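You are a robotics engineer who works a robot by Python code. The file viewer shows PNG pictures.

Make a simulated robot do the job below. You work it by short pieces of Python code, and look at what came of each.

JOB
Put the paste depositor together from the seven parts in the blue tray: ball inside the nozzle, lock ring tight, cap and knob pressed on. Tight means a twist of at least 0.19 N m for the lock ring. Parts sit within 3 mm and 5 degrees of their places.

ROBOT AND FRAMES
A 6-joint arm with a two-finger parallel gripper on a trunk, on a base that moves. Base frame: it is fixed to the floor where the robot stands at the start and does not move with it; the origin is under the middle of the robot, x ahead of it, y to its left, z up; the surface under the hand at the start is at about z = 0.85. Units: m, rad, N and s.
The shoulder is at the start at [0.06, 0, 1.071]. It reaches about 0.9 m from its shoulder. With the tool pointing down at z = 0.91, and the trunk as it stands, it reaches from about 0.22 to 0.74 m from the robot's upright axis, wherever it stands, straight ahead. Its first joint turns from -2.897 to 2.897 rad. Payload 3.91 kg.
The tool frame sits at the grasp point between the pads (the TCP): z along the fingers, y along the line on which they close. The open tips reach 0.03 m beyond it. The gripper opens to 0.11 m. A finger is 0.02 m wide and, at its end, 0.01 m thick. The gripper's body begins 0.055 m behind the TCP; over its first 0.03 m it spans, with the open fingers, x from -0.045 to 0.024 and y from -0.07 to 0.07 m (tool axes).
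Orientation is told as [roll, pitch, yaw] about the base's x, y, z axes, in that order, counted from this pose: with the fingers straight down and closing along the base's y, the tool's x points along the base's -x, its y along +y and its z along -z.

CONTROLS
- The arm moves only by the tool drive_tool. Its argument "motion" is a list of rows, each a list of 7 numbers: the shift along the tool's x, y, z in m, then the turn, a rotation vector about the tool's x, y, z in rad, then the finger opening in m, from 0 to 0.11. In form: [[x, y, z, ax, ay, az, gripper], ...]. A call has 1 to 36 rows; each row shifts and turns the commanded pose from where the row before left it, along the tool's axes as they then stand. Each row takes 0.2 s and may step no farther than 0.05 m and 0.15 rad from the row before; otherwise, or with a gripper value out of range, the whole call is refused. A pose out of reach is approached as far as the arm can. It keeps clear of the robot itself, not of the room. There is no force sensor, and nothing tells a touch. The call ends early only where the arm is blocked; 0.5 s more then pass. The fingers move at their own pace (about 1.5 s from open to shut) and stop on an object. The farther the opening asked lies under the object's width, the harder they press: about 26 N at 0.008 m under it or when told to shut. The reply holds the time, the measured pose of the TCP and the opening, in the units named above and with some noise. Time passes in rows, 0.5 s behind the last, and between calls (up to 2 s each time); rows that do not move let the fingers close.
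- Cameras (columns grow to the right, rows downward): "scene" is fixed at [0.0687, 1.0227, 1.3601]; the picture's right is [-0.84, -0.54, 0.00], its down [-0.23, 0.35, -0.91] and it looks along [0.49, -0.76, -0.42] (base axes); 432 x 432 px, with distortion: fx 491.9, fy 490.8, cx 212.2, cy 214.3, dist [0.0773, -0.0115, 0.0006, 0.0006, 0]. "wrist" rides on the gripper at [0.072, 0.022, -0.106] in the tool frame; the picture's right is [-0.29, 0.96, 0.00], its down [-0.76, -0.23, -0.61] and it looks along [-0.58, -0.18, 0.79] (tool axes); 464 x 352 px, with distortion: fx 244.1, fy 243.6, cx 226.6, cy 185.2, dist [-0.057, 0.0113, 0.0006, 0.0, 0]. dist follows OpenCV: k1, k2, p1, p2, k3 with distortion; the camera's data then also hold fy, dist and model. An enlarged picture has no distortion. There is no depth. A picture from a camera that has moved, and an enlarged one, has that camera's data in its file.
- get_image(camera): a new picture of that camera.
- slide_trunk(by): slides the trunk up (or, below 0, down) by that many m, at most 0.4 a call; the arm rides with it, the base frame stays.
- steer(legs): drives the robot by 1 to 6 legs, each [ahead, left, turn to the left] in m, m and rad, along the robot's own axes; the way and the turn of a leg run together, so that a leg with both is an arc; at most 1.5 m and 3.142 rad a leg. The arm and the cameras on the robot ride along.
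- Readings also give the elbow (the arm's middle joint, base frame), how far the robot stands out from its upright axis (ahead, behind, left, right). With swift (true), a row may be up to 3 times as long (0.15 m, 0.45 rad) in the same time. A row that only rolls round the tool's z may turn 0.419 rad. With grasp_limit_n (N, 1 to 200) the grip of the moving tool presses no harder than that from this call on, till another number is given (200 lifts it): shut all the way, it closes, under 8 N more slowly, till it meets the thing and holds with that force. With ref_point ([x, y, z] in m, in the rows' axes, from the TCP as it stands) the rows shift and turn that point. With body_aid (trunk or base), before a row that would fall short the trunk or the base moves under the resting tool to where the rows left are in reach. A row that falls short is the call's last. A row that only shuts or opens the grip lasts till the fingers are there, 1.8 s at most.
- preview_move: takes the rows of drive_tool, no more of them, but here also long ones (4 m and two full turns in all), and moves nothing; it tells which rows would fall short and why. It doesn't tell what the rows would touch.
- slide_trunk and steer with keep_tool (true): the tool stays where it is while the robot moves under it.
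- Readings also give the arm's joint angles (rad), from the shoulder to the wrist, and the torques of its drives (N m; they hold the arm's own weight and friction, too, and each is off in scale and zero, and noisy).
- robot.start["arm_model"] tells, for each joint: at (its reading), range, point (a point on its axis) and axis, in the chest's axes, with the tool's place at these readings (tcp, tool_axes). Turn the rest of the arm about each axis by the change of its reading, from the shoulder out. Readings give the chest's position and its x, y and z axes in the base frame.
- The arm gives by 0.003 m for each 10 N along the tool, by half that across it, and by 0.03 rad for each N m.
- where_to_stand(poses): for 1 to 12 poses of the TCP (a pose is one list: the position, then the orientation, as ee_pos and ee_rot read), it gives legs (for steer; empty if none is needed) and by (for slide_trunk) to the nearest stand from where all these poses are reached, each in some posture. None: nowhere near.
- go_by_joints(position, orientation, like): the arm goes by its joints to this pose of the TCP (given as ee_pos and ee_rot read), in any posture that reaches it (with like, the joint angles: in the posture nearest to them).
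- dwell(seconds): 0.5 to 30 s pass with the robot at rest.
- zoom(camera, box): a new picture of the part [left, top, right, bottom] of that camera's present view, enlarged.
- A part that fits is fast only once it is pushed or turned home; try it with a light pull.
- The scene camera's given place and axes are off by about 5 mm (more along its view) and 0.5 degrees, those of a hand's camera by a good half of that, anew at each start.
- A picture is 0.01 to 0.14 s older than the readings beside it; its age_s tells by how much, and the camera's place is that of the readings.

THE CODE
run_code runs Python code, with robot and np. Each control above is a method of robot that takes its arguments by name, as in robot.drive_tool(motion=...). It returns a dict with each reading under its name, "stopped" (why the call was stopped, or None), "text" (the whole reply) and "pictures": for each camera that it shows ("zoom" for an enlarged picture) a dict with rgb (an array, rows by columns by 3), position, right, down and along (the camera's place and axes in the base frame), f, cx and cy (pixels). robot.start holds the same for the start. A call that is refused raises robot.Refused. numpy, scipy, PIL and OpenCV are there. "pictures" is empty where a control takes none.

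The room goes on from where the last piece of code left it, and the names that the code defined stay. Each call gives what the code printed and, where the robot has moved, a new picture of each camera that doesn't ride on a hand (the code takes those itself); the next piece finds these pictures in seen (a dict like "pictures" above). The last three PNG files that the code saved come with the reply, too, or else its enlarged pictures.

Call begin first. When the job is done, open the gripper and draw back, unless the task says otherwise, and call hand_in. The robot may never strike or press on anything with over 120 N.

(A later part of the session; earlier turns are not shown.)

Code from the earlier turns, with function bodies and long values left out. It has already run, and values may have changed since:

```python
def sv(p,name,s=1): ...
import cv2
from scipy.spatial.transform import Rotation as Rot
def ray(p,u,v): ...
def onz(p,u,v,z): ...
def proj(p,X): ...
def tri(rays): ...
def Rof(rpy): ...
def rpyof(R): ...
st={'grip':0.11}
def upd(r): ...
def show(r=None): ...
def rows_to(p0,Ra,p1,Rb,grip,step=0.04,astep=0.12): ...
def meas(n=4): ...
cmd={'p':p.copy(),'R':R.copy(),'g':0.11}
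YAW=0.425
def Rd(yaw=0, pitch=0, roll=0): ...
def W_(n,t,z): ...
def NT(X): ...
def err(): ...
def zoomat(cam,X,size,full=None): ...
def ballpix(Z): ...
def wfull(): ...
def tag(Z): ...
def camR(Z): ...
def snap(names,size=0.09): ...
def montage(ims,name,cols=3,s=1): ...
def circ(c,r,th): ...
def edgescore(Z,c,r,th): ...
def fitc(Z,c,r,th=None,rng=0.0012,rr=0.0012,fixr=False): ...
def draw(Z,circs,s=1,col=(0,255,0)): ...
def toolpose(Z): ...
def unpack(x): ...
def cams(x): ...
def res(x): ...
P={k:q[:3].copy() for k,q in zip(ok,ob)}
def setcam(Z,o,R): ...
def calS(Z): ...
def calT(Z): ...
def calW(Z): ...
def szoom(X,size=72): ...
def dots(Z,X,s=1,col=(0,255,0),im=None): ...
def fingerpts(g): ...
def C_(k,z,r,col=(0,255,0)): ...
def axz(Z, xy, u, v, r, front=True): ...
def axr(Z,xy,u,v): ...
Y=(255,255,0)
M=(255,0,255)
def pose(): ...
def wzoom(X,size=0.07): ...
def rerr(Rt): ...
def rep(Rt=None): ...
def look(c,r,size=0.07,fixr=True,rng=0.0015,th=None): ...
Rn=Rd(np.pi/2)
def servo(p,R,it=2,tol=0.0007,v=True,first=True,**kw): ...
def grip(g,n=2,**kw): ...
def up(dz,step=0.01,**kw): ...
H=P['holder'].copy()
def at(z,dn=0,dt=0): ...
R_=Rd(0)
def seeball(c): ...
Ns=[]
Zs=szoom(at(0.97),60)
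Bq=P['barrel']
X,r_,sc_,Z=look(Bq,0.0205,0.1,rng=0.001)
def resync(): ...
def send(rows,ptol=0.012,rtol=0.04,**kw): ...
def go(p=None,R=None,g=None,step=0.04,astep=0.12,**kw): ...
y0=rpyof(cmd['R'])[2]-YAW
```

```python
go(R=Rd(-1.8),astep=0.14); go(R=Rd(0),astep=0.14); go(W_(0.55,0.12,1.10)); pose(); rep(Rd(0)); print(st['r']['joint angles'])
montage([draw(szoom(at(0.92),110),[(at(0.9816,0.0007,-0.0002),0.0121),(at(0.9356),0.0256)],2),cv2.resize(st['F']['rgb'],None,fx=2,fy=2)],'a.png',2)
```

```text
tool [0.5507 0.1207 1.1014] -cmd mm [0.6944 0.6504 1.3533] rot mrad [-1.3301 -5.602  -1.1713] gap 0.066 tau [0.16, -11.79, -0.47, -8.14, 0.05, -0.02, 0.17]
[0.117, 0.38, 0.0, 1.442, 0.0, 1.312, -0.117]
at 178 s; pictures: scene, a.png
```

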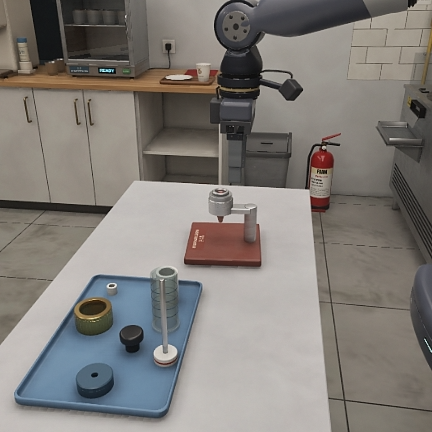

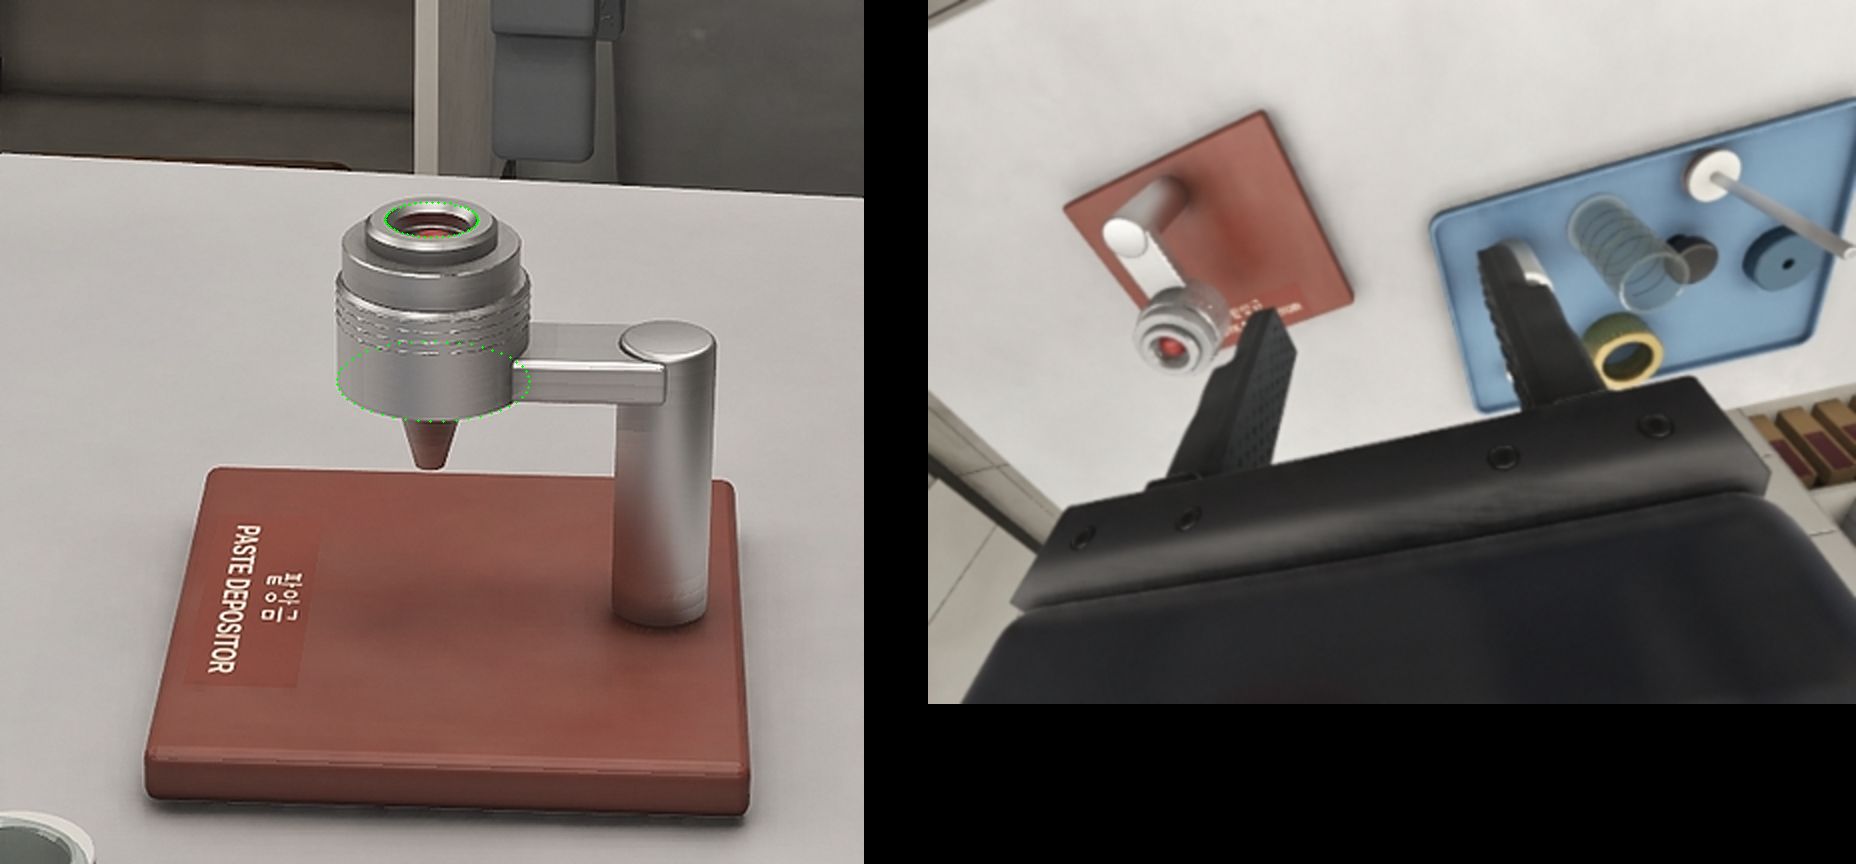

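```python
go(); resync(); st['off']=np.zeros(3)
N0=at(0.9816,0.0007,-0.0002)
def servo(p,R,it=2,tol=0.0007,v=True,first=True,**kw):
    if first: go(p-st.get('off',0),R,**kw)
    for i in range(it+1):
        pose(); e=st['tp']-p; er=rerr(R)
        if v: print(' it',i,'err mm',NT(e)*1000,'mrad',NT(er)*1000,'| cmd off',NT(cmd['p']-p)*1000,NT(Rot.from_matrix(cmd['R']@R.T).as_rotvec())*1000)
        assert np.linalg.norm(e)<0.01 and np.linalg.norm(er)<0.03
        if i==it or (np.linalg.norm(e)<tol and np.linalg.norm(er)<0.003): return
        go(cmd['p']-0.7*e,Rot.from_rotvec(-0.6*er).as_matrix()@cmd['R'])
go(np.r_[Bq[:2],1.08],Rn)
servo(np.r_[Bq[:2],0.997],Rn,it=1,step=0.02)
X,r_,sc_,Z=look(Bq,0.0205,0.1,rng=0.001); print(NT(X),(NT(X)-NT(st['tp']))*1000,sc_)
montage([draw(Z,[(X,r_),(np.r_[Bq[:2],0.8545],0.0234,Y)],2),draw(szoom(Bq-[0,0,0.0],130),[(Bq,0.0205)],2)],'a.png',2)
```

```text
resync [0.5507 0.1207 1.1014] [-0.0013 -0.0056 -0.0012]
 it 0 err mm [ 0.3128 -0.1577 -0.9686] mrad [-2.7056  5.3238 -5.6412] | cmd off [ 0. -0. -0.] [-0.  0.  0.]
 it 1 err mm [-1.0318  0.4112  0.1771] mrad [-1.4165 -3.6204  4.1736] | cmd off [-0.219   0.1104  0.678 ] [ 1.6234 -3.1943  3.3847]
[0.6507 0.262  0.9541] [  0.8208  -0.076  -43.1199] 5.0159214721954415
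at 185 s; pictures: scene, a.png
```

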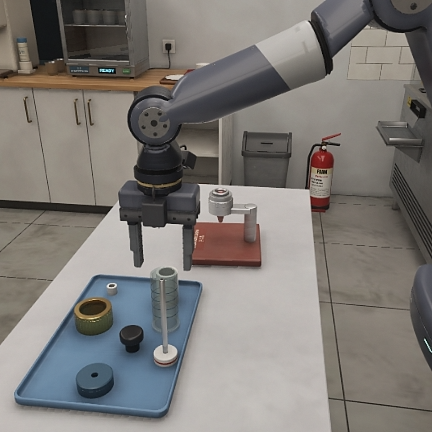

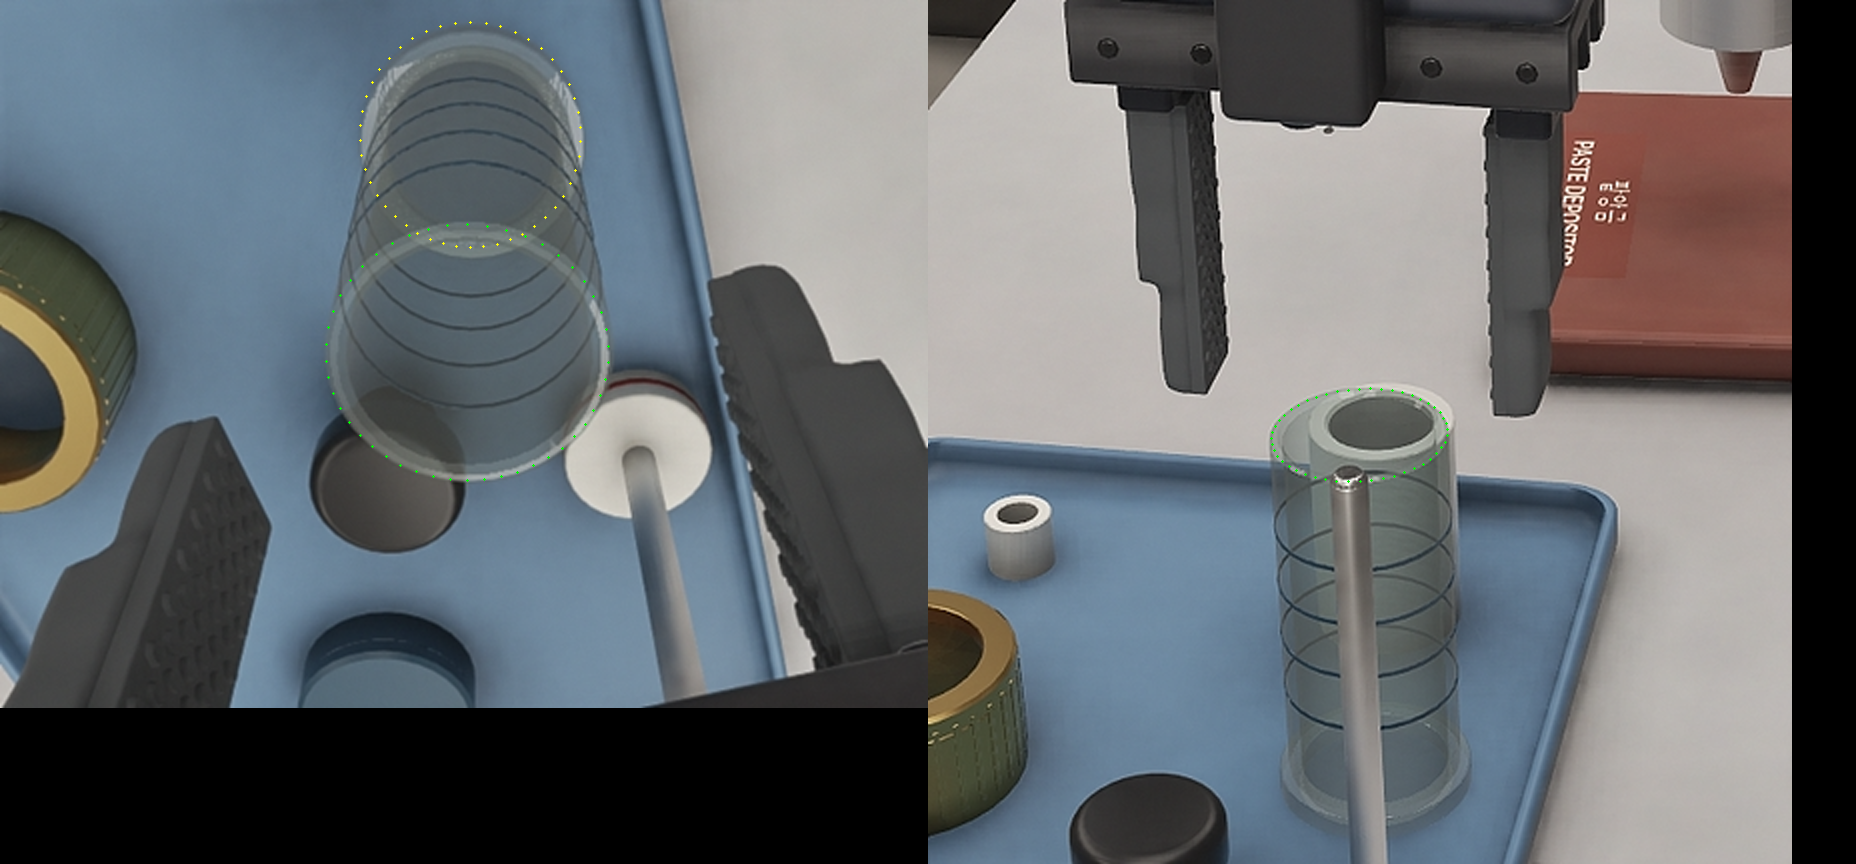

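```python
go(cmd['p']+W_(0.0005,0,-0.05),Rn,step=0.01); pose(); rep(Rn)
X,r_,sc_,Z=look(Bq,0.0205,0.1,rng=0.001); print(NT(X),(NT(X)-NT(st['tp']))*1000,sc_)
print(grip(0.048,1),grip(0.0,7,grasp_limit_n=22)); pose(); rep(Rn)
zgrip=st['tp'][2]
up(0.02,0.005); up(0.13,0.02); pose(); rep(Rn)
c=st['tp']+[0,0,0.9541-zgrip]
X,r_,sc_,Z=look(c,0.0205,0.1,rng=0.001); print('in hand',(NT(X)-NT(st['tp']))*1000,sc_)
montage([draw(Z,[(X,r_),(X-[0,0,0.0985],0.0234,Y)],2),draw(szoom(X-[0,0,0.05],100),[(X,0.0205),(X-[0,0,0.0985],0.0234,Y)],2)],'a.png',2)
```

```text
tool [0.6512 0.2623 0.9485] -cmd mm [0.0209 0.5312 0.8568] rot mrad [-1.5574 -0.2877 -4.6536] gap 0.066 tau [0.07, -17.82, -0.6, -7.15, -0.01, 0.02, 0.13]
[0.6514 0.2625 0.9541] [0.162  0.2486 5.5223] 4.4487628228866365
0.0494 0.0413
tool [0.6518 0.2624 0.9486] -cmd mm [0.5802 0.6838 0.9352] rot mrad [ 0.0346  6.7939 -3.9717] gap 0.0413 tau [0.18, -18.16, -0.47, -7.14, 0.07, 0.09, 0.25]
tool [0.6515 0.2613 1.0976] -cmd mm [ 0.2814 -0.4338 -0.0773] rot mrad [ 0.9273  6.2751 -4.8546] gap 0.0413 tau [-0.19, -16.87, -0.99, -8.4, 0.07, -0.03, 0.13]
in hand [ 0.0069 -0.3059  5.4868] 4.867850297863443
at 194 s; pictures: scene, a.png
```

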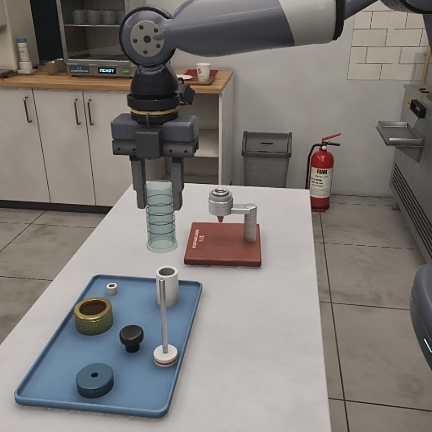

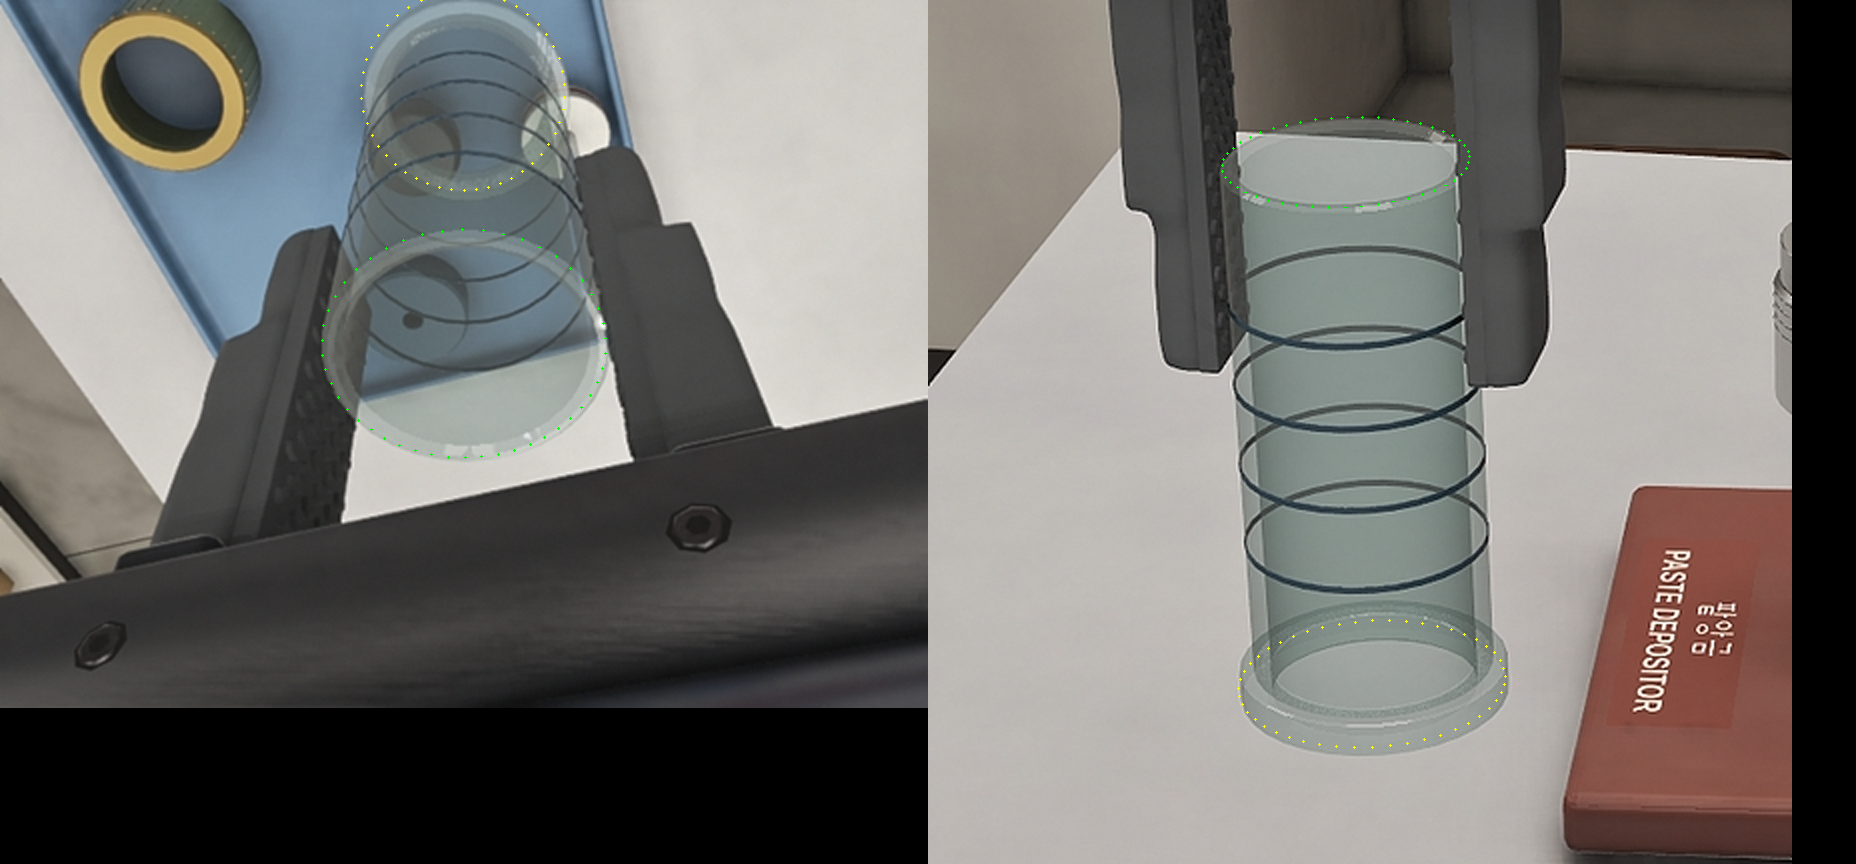

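```python
up(0.015); go(np.r_[N0[:2],1.11],Rd(0),step=0.025)
go(np.r_[N0[:2],1.09],step=0.01); pose(); rep(Rd(0))
go(cmd['p']+(np.r_[N0[:2],1.0795]-st['tp'])*[0.7,0.7,1],step=0.004); pose(); rep(Rd(0))
def barrelcheck():
    p,R=st['tp'],st['tR']; top=p+R@[0,0,-0.0055]; bot=p+R@[0,0,0.0945]
    Z=wzoom(bot+[0,0,0.01],0.09); Zs=szoom(at(0.985),50)
    cs=[(bot,0.0234),(bot+[0,0,0.005],0.0234),(N0,0.0121,Y),(N0-[0,0,0.006],0.0234,M)]
    print('bot-N0',NT(bot-N0)*1000)
    montage([draw(Z,cs,2),draw(Zs,cs,2),cv2.resize(Z['rgb'],None,fx=2,fy=2),cv2.resize(Zs['rgb'],None,fx=2,fy=2)],'a.png',2)
    return Z,Zs
Z,Zs=barrelcheck()
```

```text
tool [ 0.5952 -0.0232  1.0889] -cmd mm [-1.5467  1.2854 -1.0709] rot mrad [-1.9615  2.2437 -0.7424] gap 0.0413 tau [-0.07, -15.29, -0.42, -8.02, -0.06, 0.04, 0.22]
tool [ 0.5964 -0.026   1.0804] -cmd mm [-1.4092 -0.6397 -0.2015] rot mrad [-0.7378  2.1311 -0.2638] gap 0.0413 tau [0.05, -15.57, -0.49, -7.92, 0.06, 0.04, 0.2]
bot-N0 [-0.5279 -1.6092  4.2696]
at 201 s; pictures: scene, a.png
```

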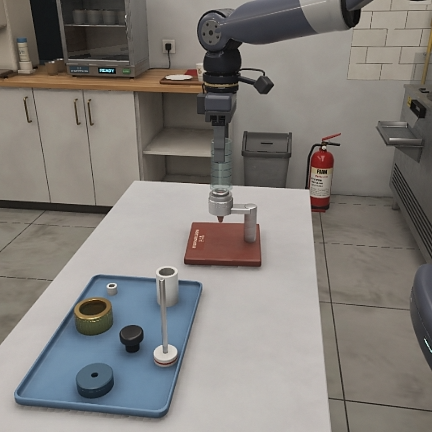

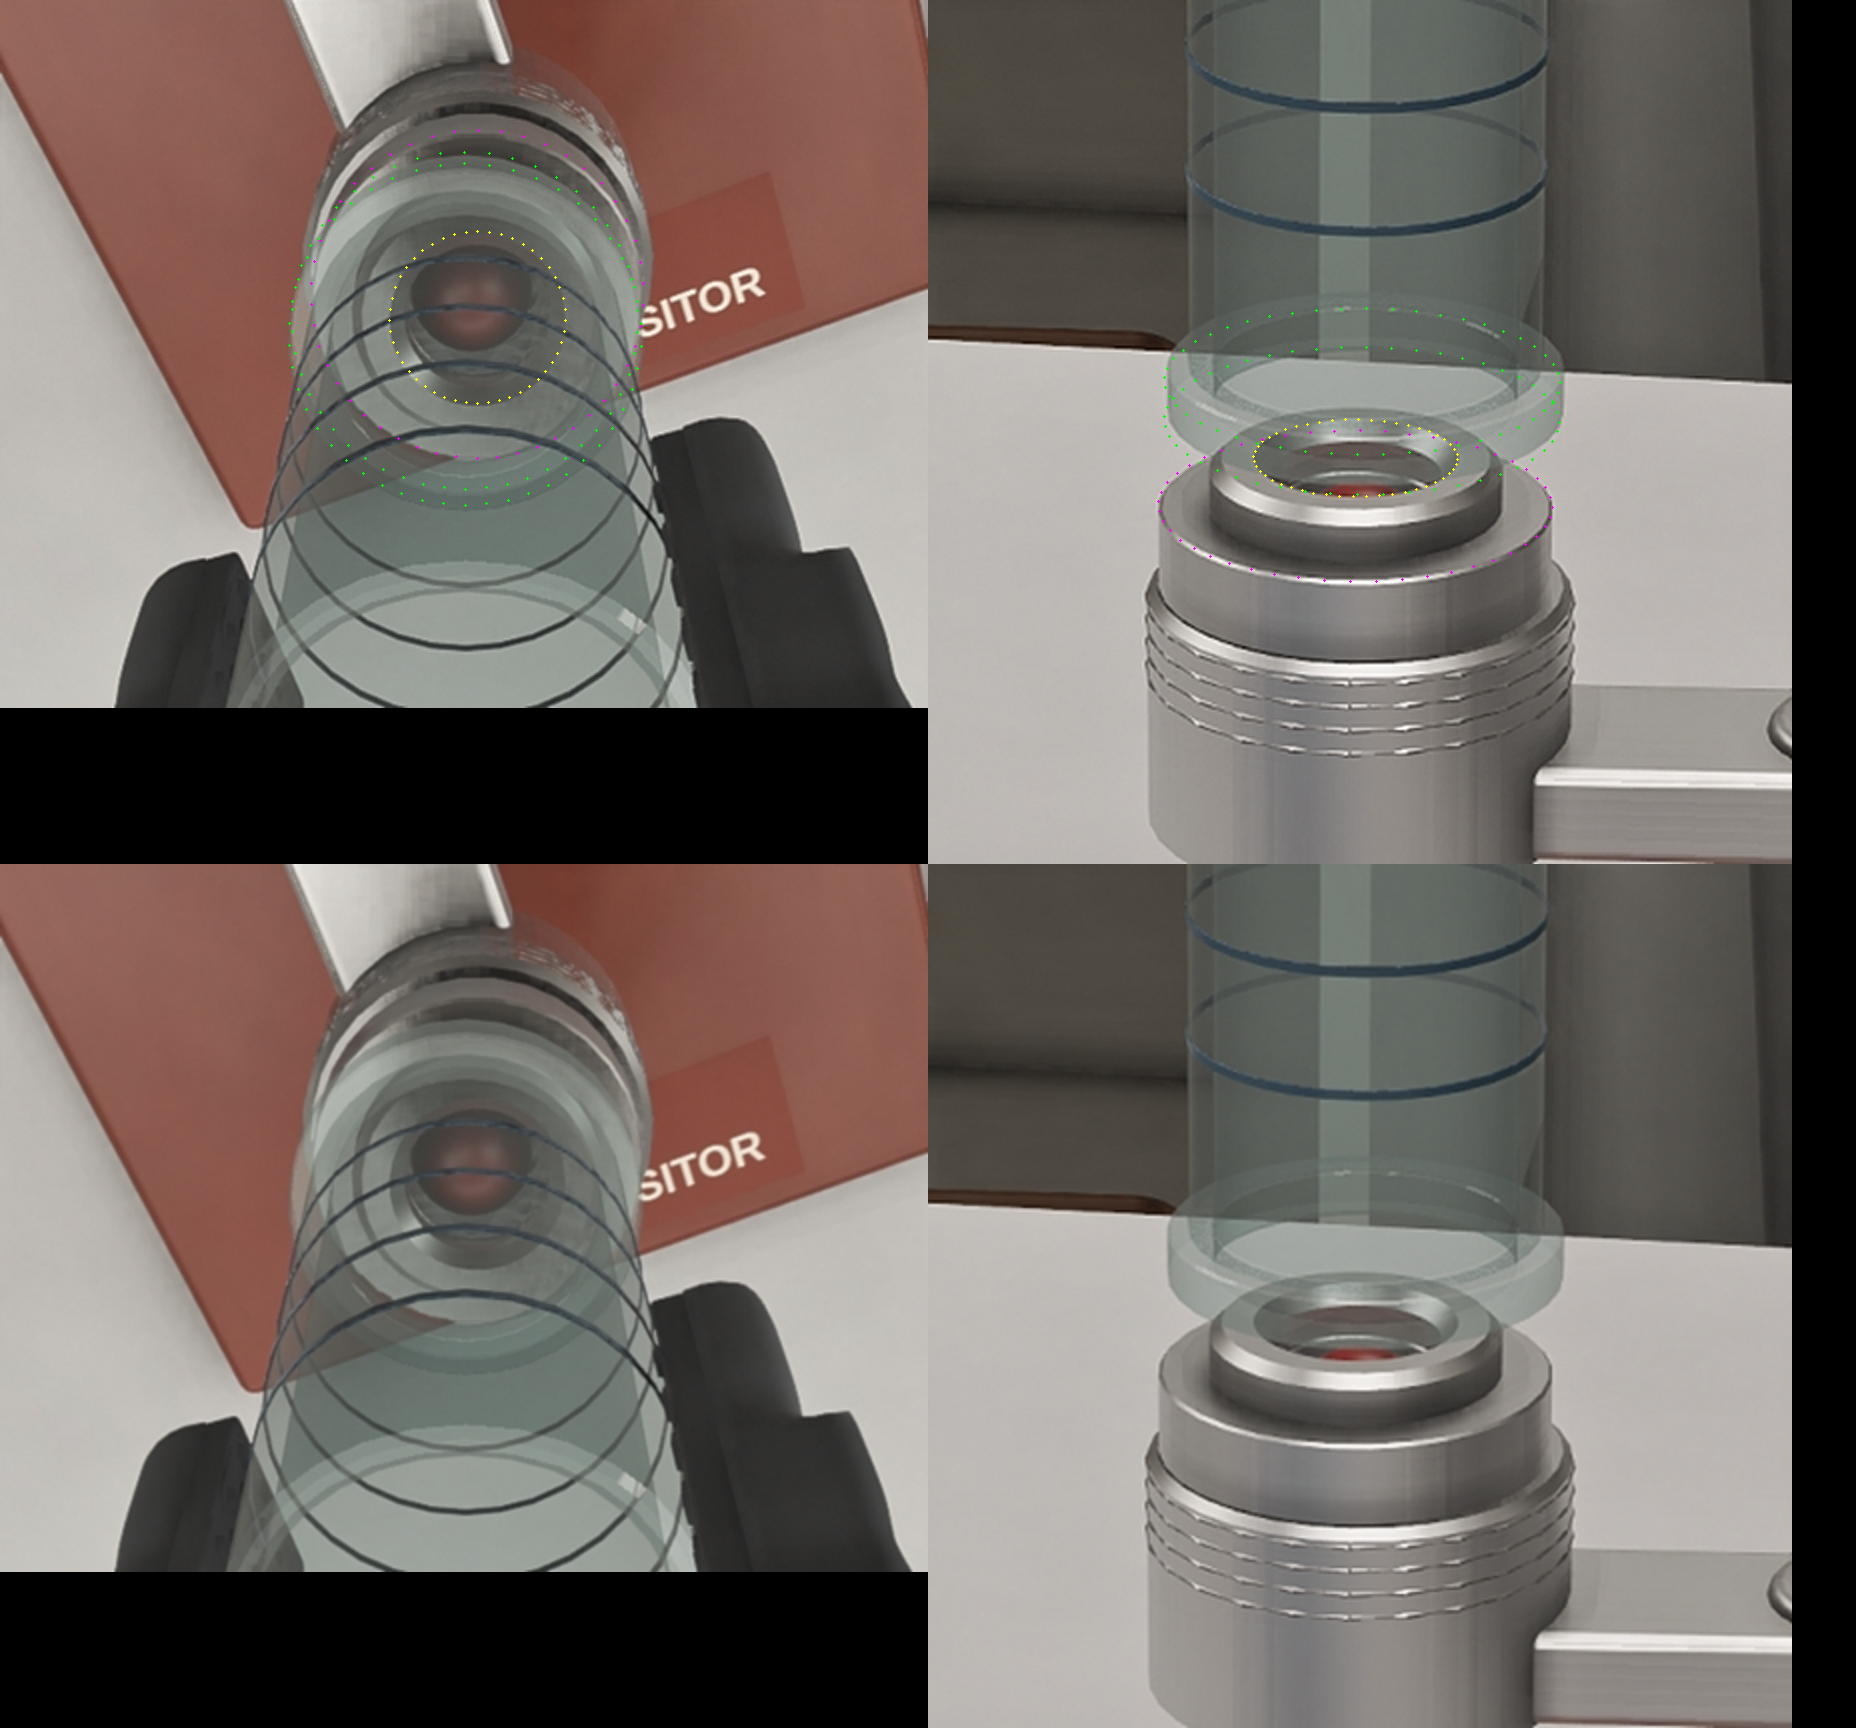

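```python
go(cmd['p']+W_(0.0008,0.0013,-0.004),step=0.002); pose(); rep(Rd(0))
Z,Zs=barrelcheck()
montage([Z['rgb'],Zs['rgb']],'a.png',2,2)
```

```text
tool [ 0.5965 -0.0242  1.0767] -cmd mm [-2.0723 -0.0726  0.0983] rot mrad [-1.0096  2.2224 -1.0014] gap 0.0413 tau [0.1, -15.97, -0.67, -7.78, 0.05, 0.09, 0.14]
bot-N0 [-0.3997  0.2323  0.5694]
at 203 s; pictures: scene, a.png
```

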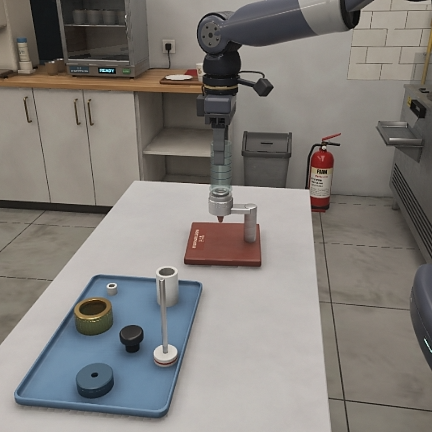

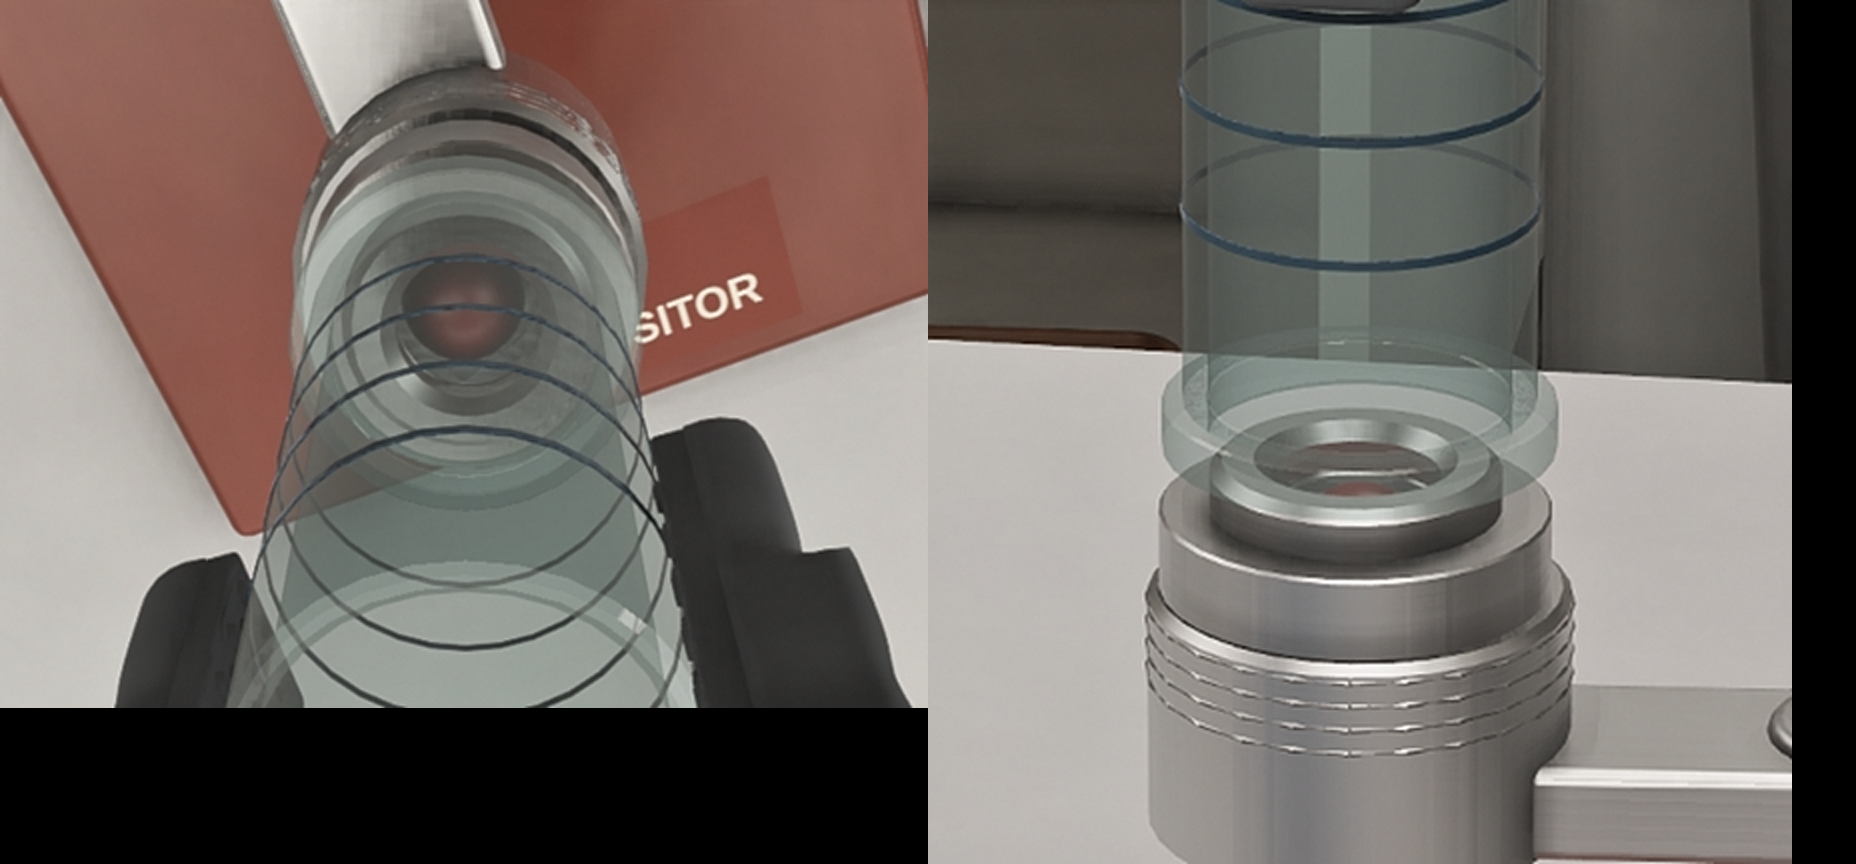

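```python
go(cmd['p']+W_(0.0002,0,-0.004),step=0.002); pose(); rep(Rd(0))
for dz in(-0.003,-0.002,-0.002):
    up(dz,0.002); pose(); rep(Rd(0))
Z,Zs=barrelcheck()
montage([Z['rgb'],Zs['rgb']],'a.png',2,2)
```

```text
tool [ 0.5985 -0.0234  1.0724] -cmd mm [-0.34    0.7108 -0.1455] rot mrad [-1.5921  7.8643 -0.6611] gap 0.0413 tau [-0.2, -15.05, -0.39, -7.82, 0.18, -0.45, 0.25]
tool [ 0.5979 -0.0241  1.0698] -cmd mm [-0.8811  0.02    0.2332] rot mrad [-1.7767  7.1118 -0.9319] gap 0.0413 tau [-0.5, -15.24, -0.62, -8.58, 0.28, -0.59, 0.24]
tool [ 0.5982 -0.0239  1.0693] -cmd mm [-0.5583  0.2355  1.7104] rot mrad [-1.3061  0.5738 -0.5799] gap 0.0413 tau [-0.13, -12.87, -0.45, -6.63, 0.12, -0.17, 0.19]
tool [ 0.5981 -0.024   1.0693] -cmd mm [-0.7313  0.1458  3.6894] rot mrad [ 0.1368 -0.6868 -0.5926] gap 0.0413 tau [-0.16, -11.59, -0.33, -5.91, 0.06, -0.01, 0.17]
bot-N0 [ 1.4164  0.5589 -6.8397]
at 207 s; pictures: scene, a.png
```

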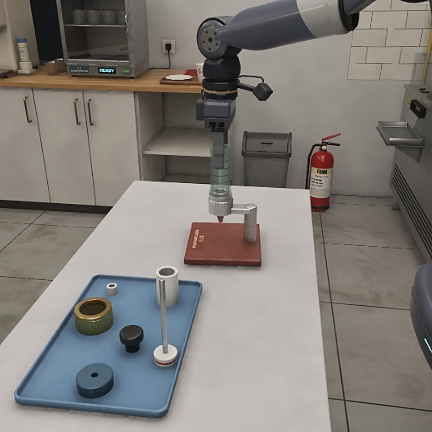

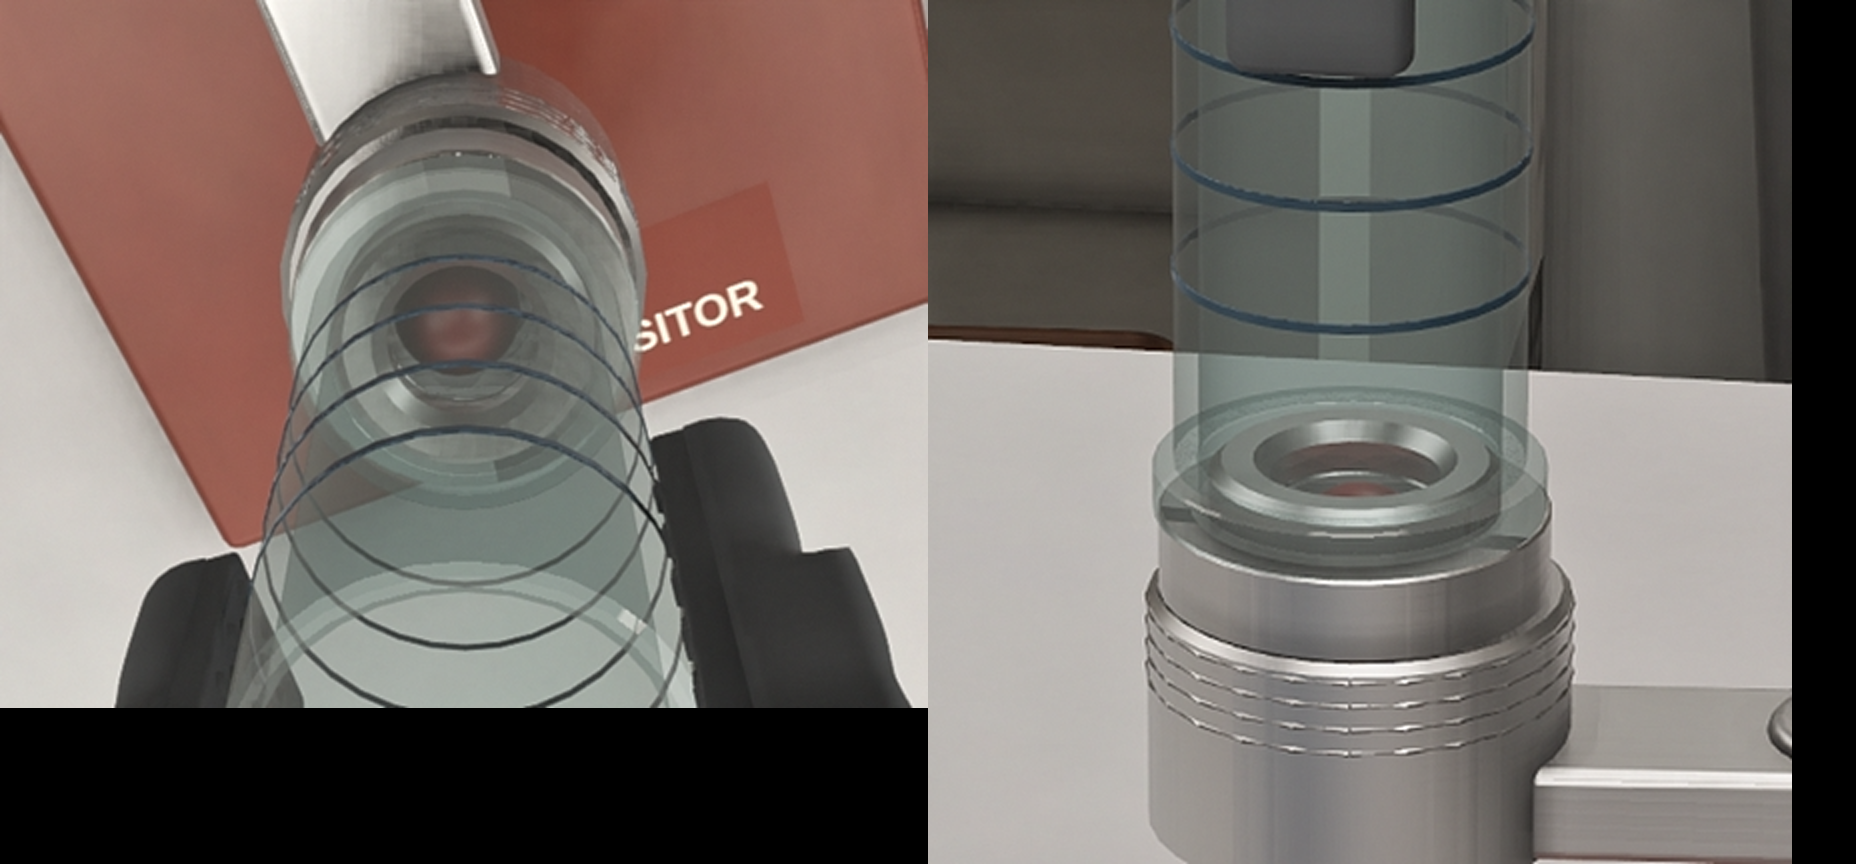

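```python
up(0.003,0.003); go(cmd['p']+W_(-0.0018,-0.0004,0),step=0.001); pose(); rep(Rd(0))
Z,Zs1=barrelcheck()
grip(0.047,3); grip(0.066,2); up(0.06,0.012); pose(); rep(Rd(0))
Zs=szoom(at(1.02),90)
X,r_,sc_,Z=look(at(1.0748),0.0205,0.1,rng=0.0015); print('top-H',(NT(X)-NT(H))*1000,sc_)
montage([cv2.resize(Zs1['rgb'],None,fx=2,fy=2),draw(Zs,[(at(1.0748),0.0205),(at(0.9748),0.0236)],2),draw(Z,[(X,r_)],2)],'a.png',2)
```

```text
tool [ 0.5977 -0.0243  1.0698] -cmd mm [0.7368 0.2176 1.2393] rot mrad [ 0.2634  0.6738 -0.9204] gap 0.0413 tau [0.29, -14.67, -0.3, -7.36, -0.12, 0.22, 0.19]
bot-N0 [ 0.9558  0.2427 -6.2898]
tool [ 0.5961 -0.025   1.129 ] -cmd mm [-0.8871 -0.4459  0.4789] rot mrad [-0.9246  1.3357 -0.9758] gap 0.0664 tau [0.11, -15.16, -0.75, -8.23, 0.0, 0.08, 0.18]
top-H [  1.4087   0.2623 109.2398] 4.580302243555324
at 213 s; pictures: scene, a.png
```

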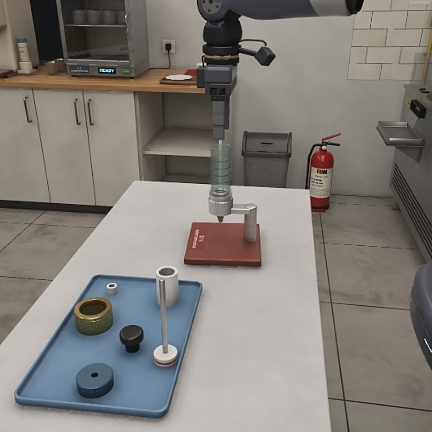

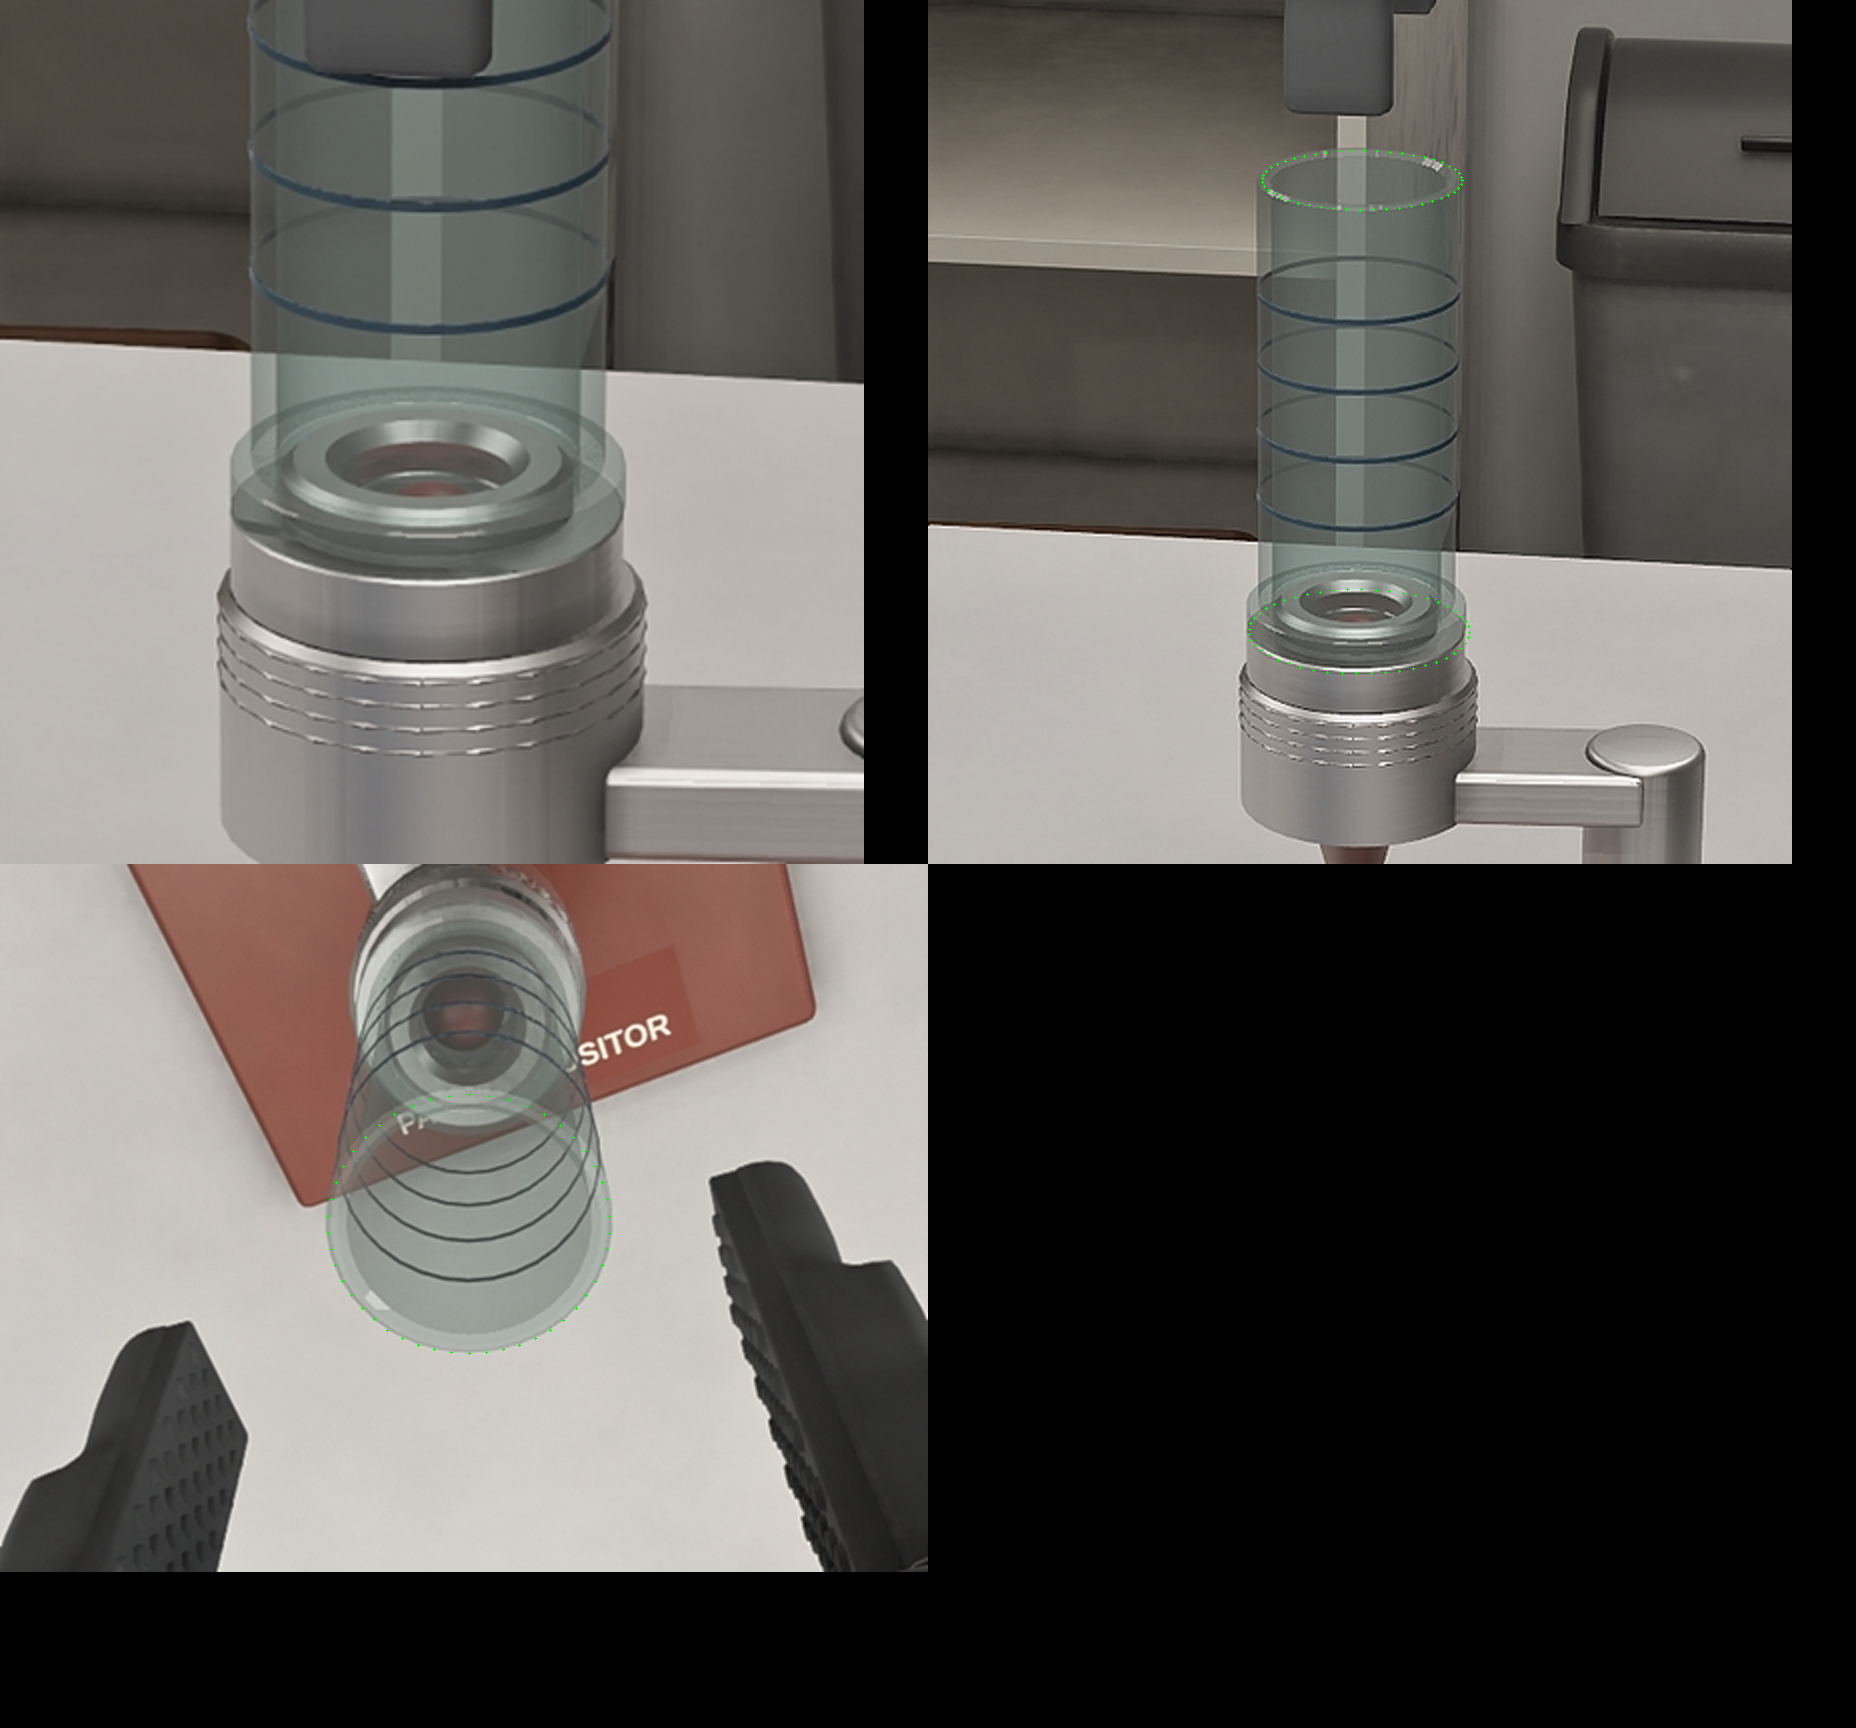

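```python
TH=np.radians(45); DL=0.018
def ringpose(xy,zg,yaw,th=TH):
    R=Rd(yaw,th); return np.r_[xy[:2],zg]-R@np.array([0,0,DL]),R
Rg=P['ring']
go(W_(0.66,0.15,1.14),Rd(-0.8))
go(W_(0.76,0.27,1.03),Rd(-np.pi/2)); pose()
X,r_,sc_,Z=look(Rg,0.02167,0.14,rng=0.001); print(NT(X),sc_)
line=lambda n,z:np.array([W_(n,t,z) for t in np.arange(0.16,0.42,0.01)])
im=dots(Z,line(0.82,0.864),2); Zs=szoom(Rg,90); im2=dots(Zs,line(0.82,0.864),2)
montage([im,im2],'a.png',2)
def path(poses):
    p,R=cmd['p'],cmd['R'];rows=[]
    for q,Q in poses: rows+=rows_to(p,R,q,Q,0.08,1,0.45); p,R=q,Q
    return rows
print(robot.preview_move(motion=path([ringpose(Rg,0.98,-np.pi/2),ringpose(Rg,0.88,-np.pi/2),ringpose(Rg,1.12,-np.pi/2),ringpose(H,1.12,-np.pi/2),ringpose(H,1.12,-1.0),ringpose(H,0.98,-1.0)]+[ringpose(H,0.98,y) for y in np.arange(-1.3,-3.3,-0.3)]))['text'])
```

```text
[0.7676 0.2729 0.8876] 12.285619168041318
would fall short: row 6, 7, 8 (row 6: joint 5 at its end (1 is at the shoulder); short by 0.003 m and 0.192 rad; another posture of the arm reaches the last pose; with body_aid the robot looks for a place from which the rows are in reach)
at 217 s; pictures: scene, a.png
```

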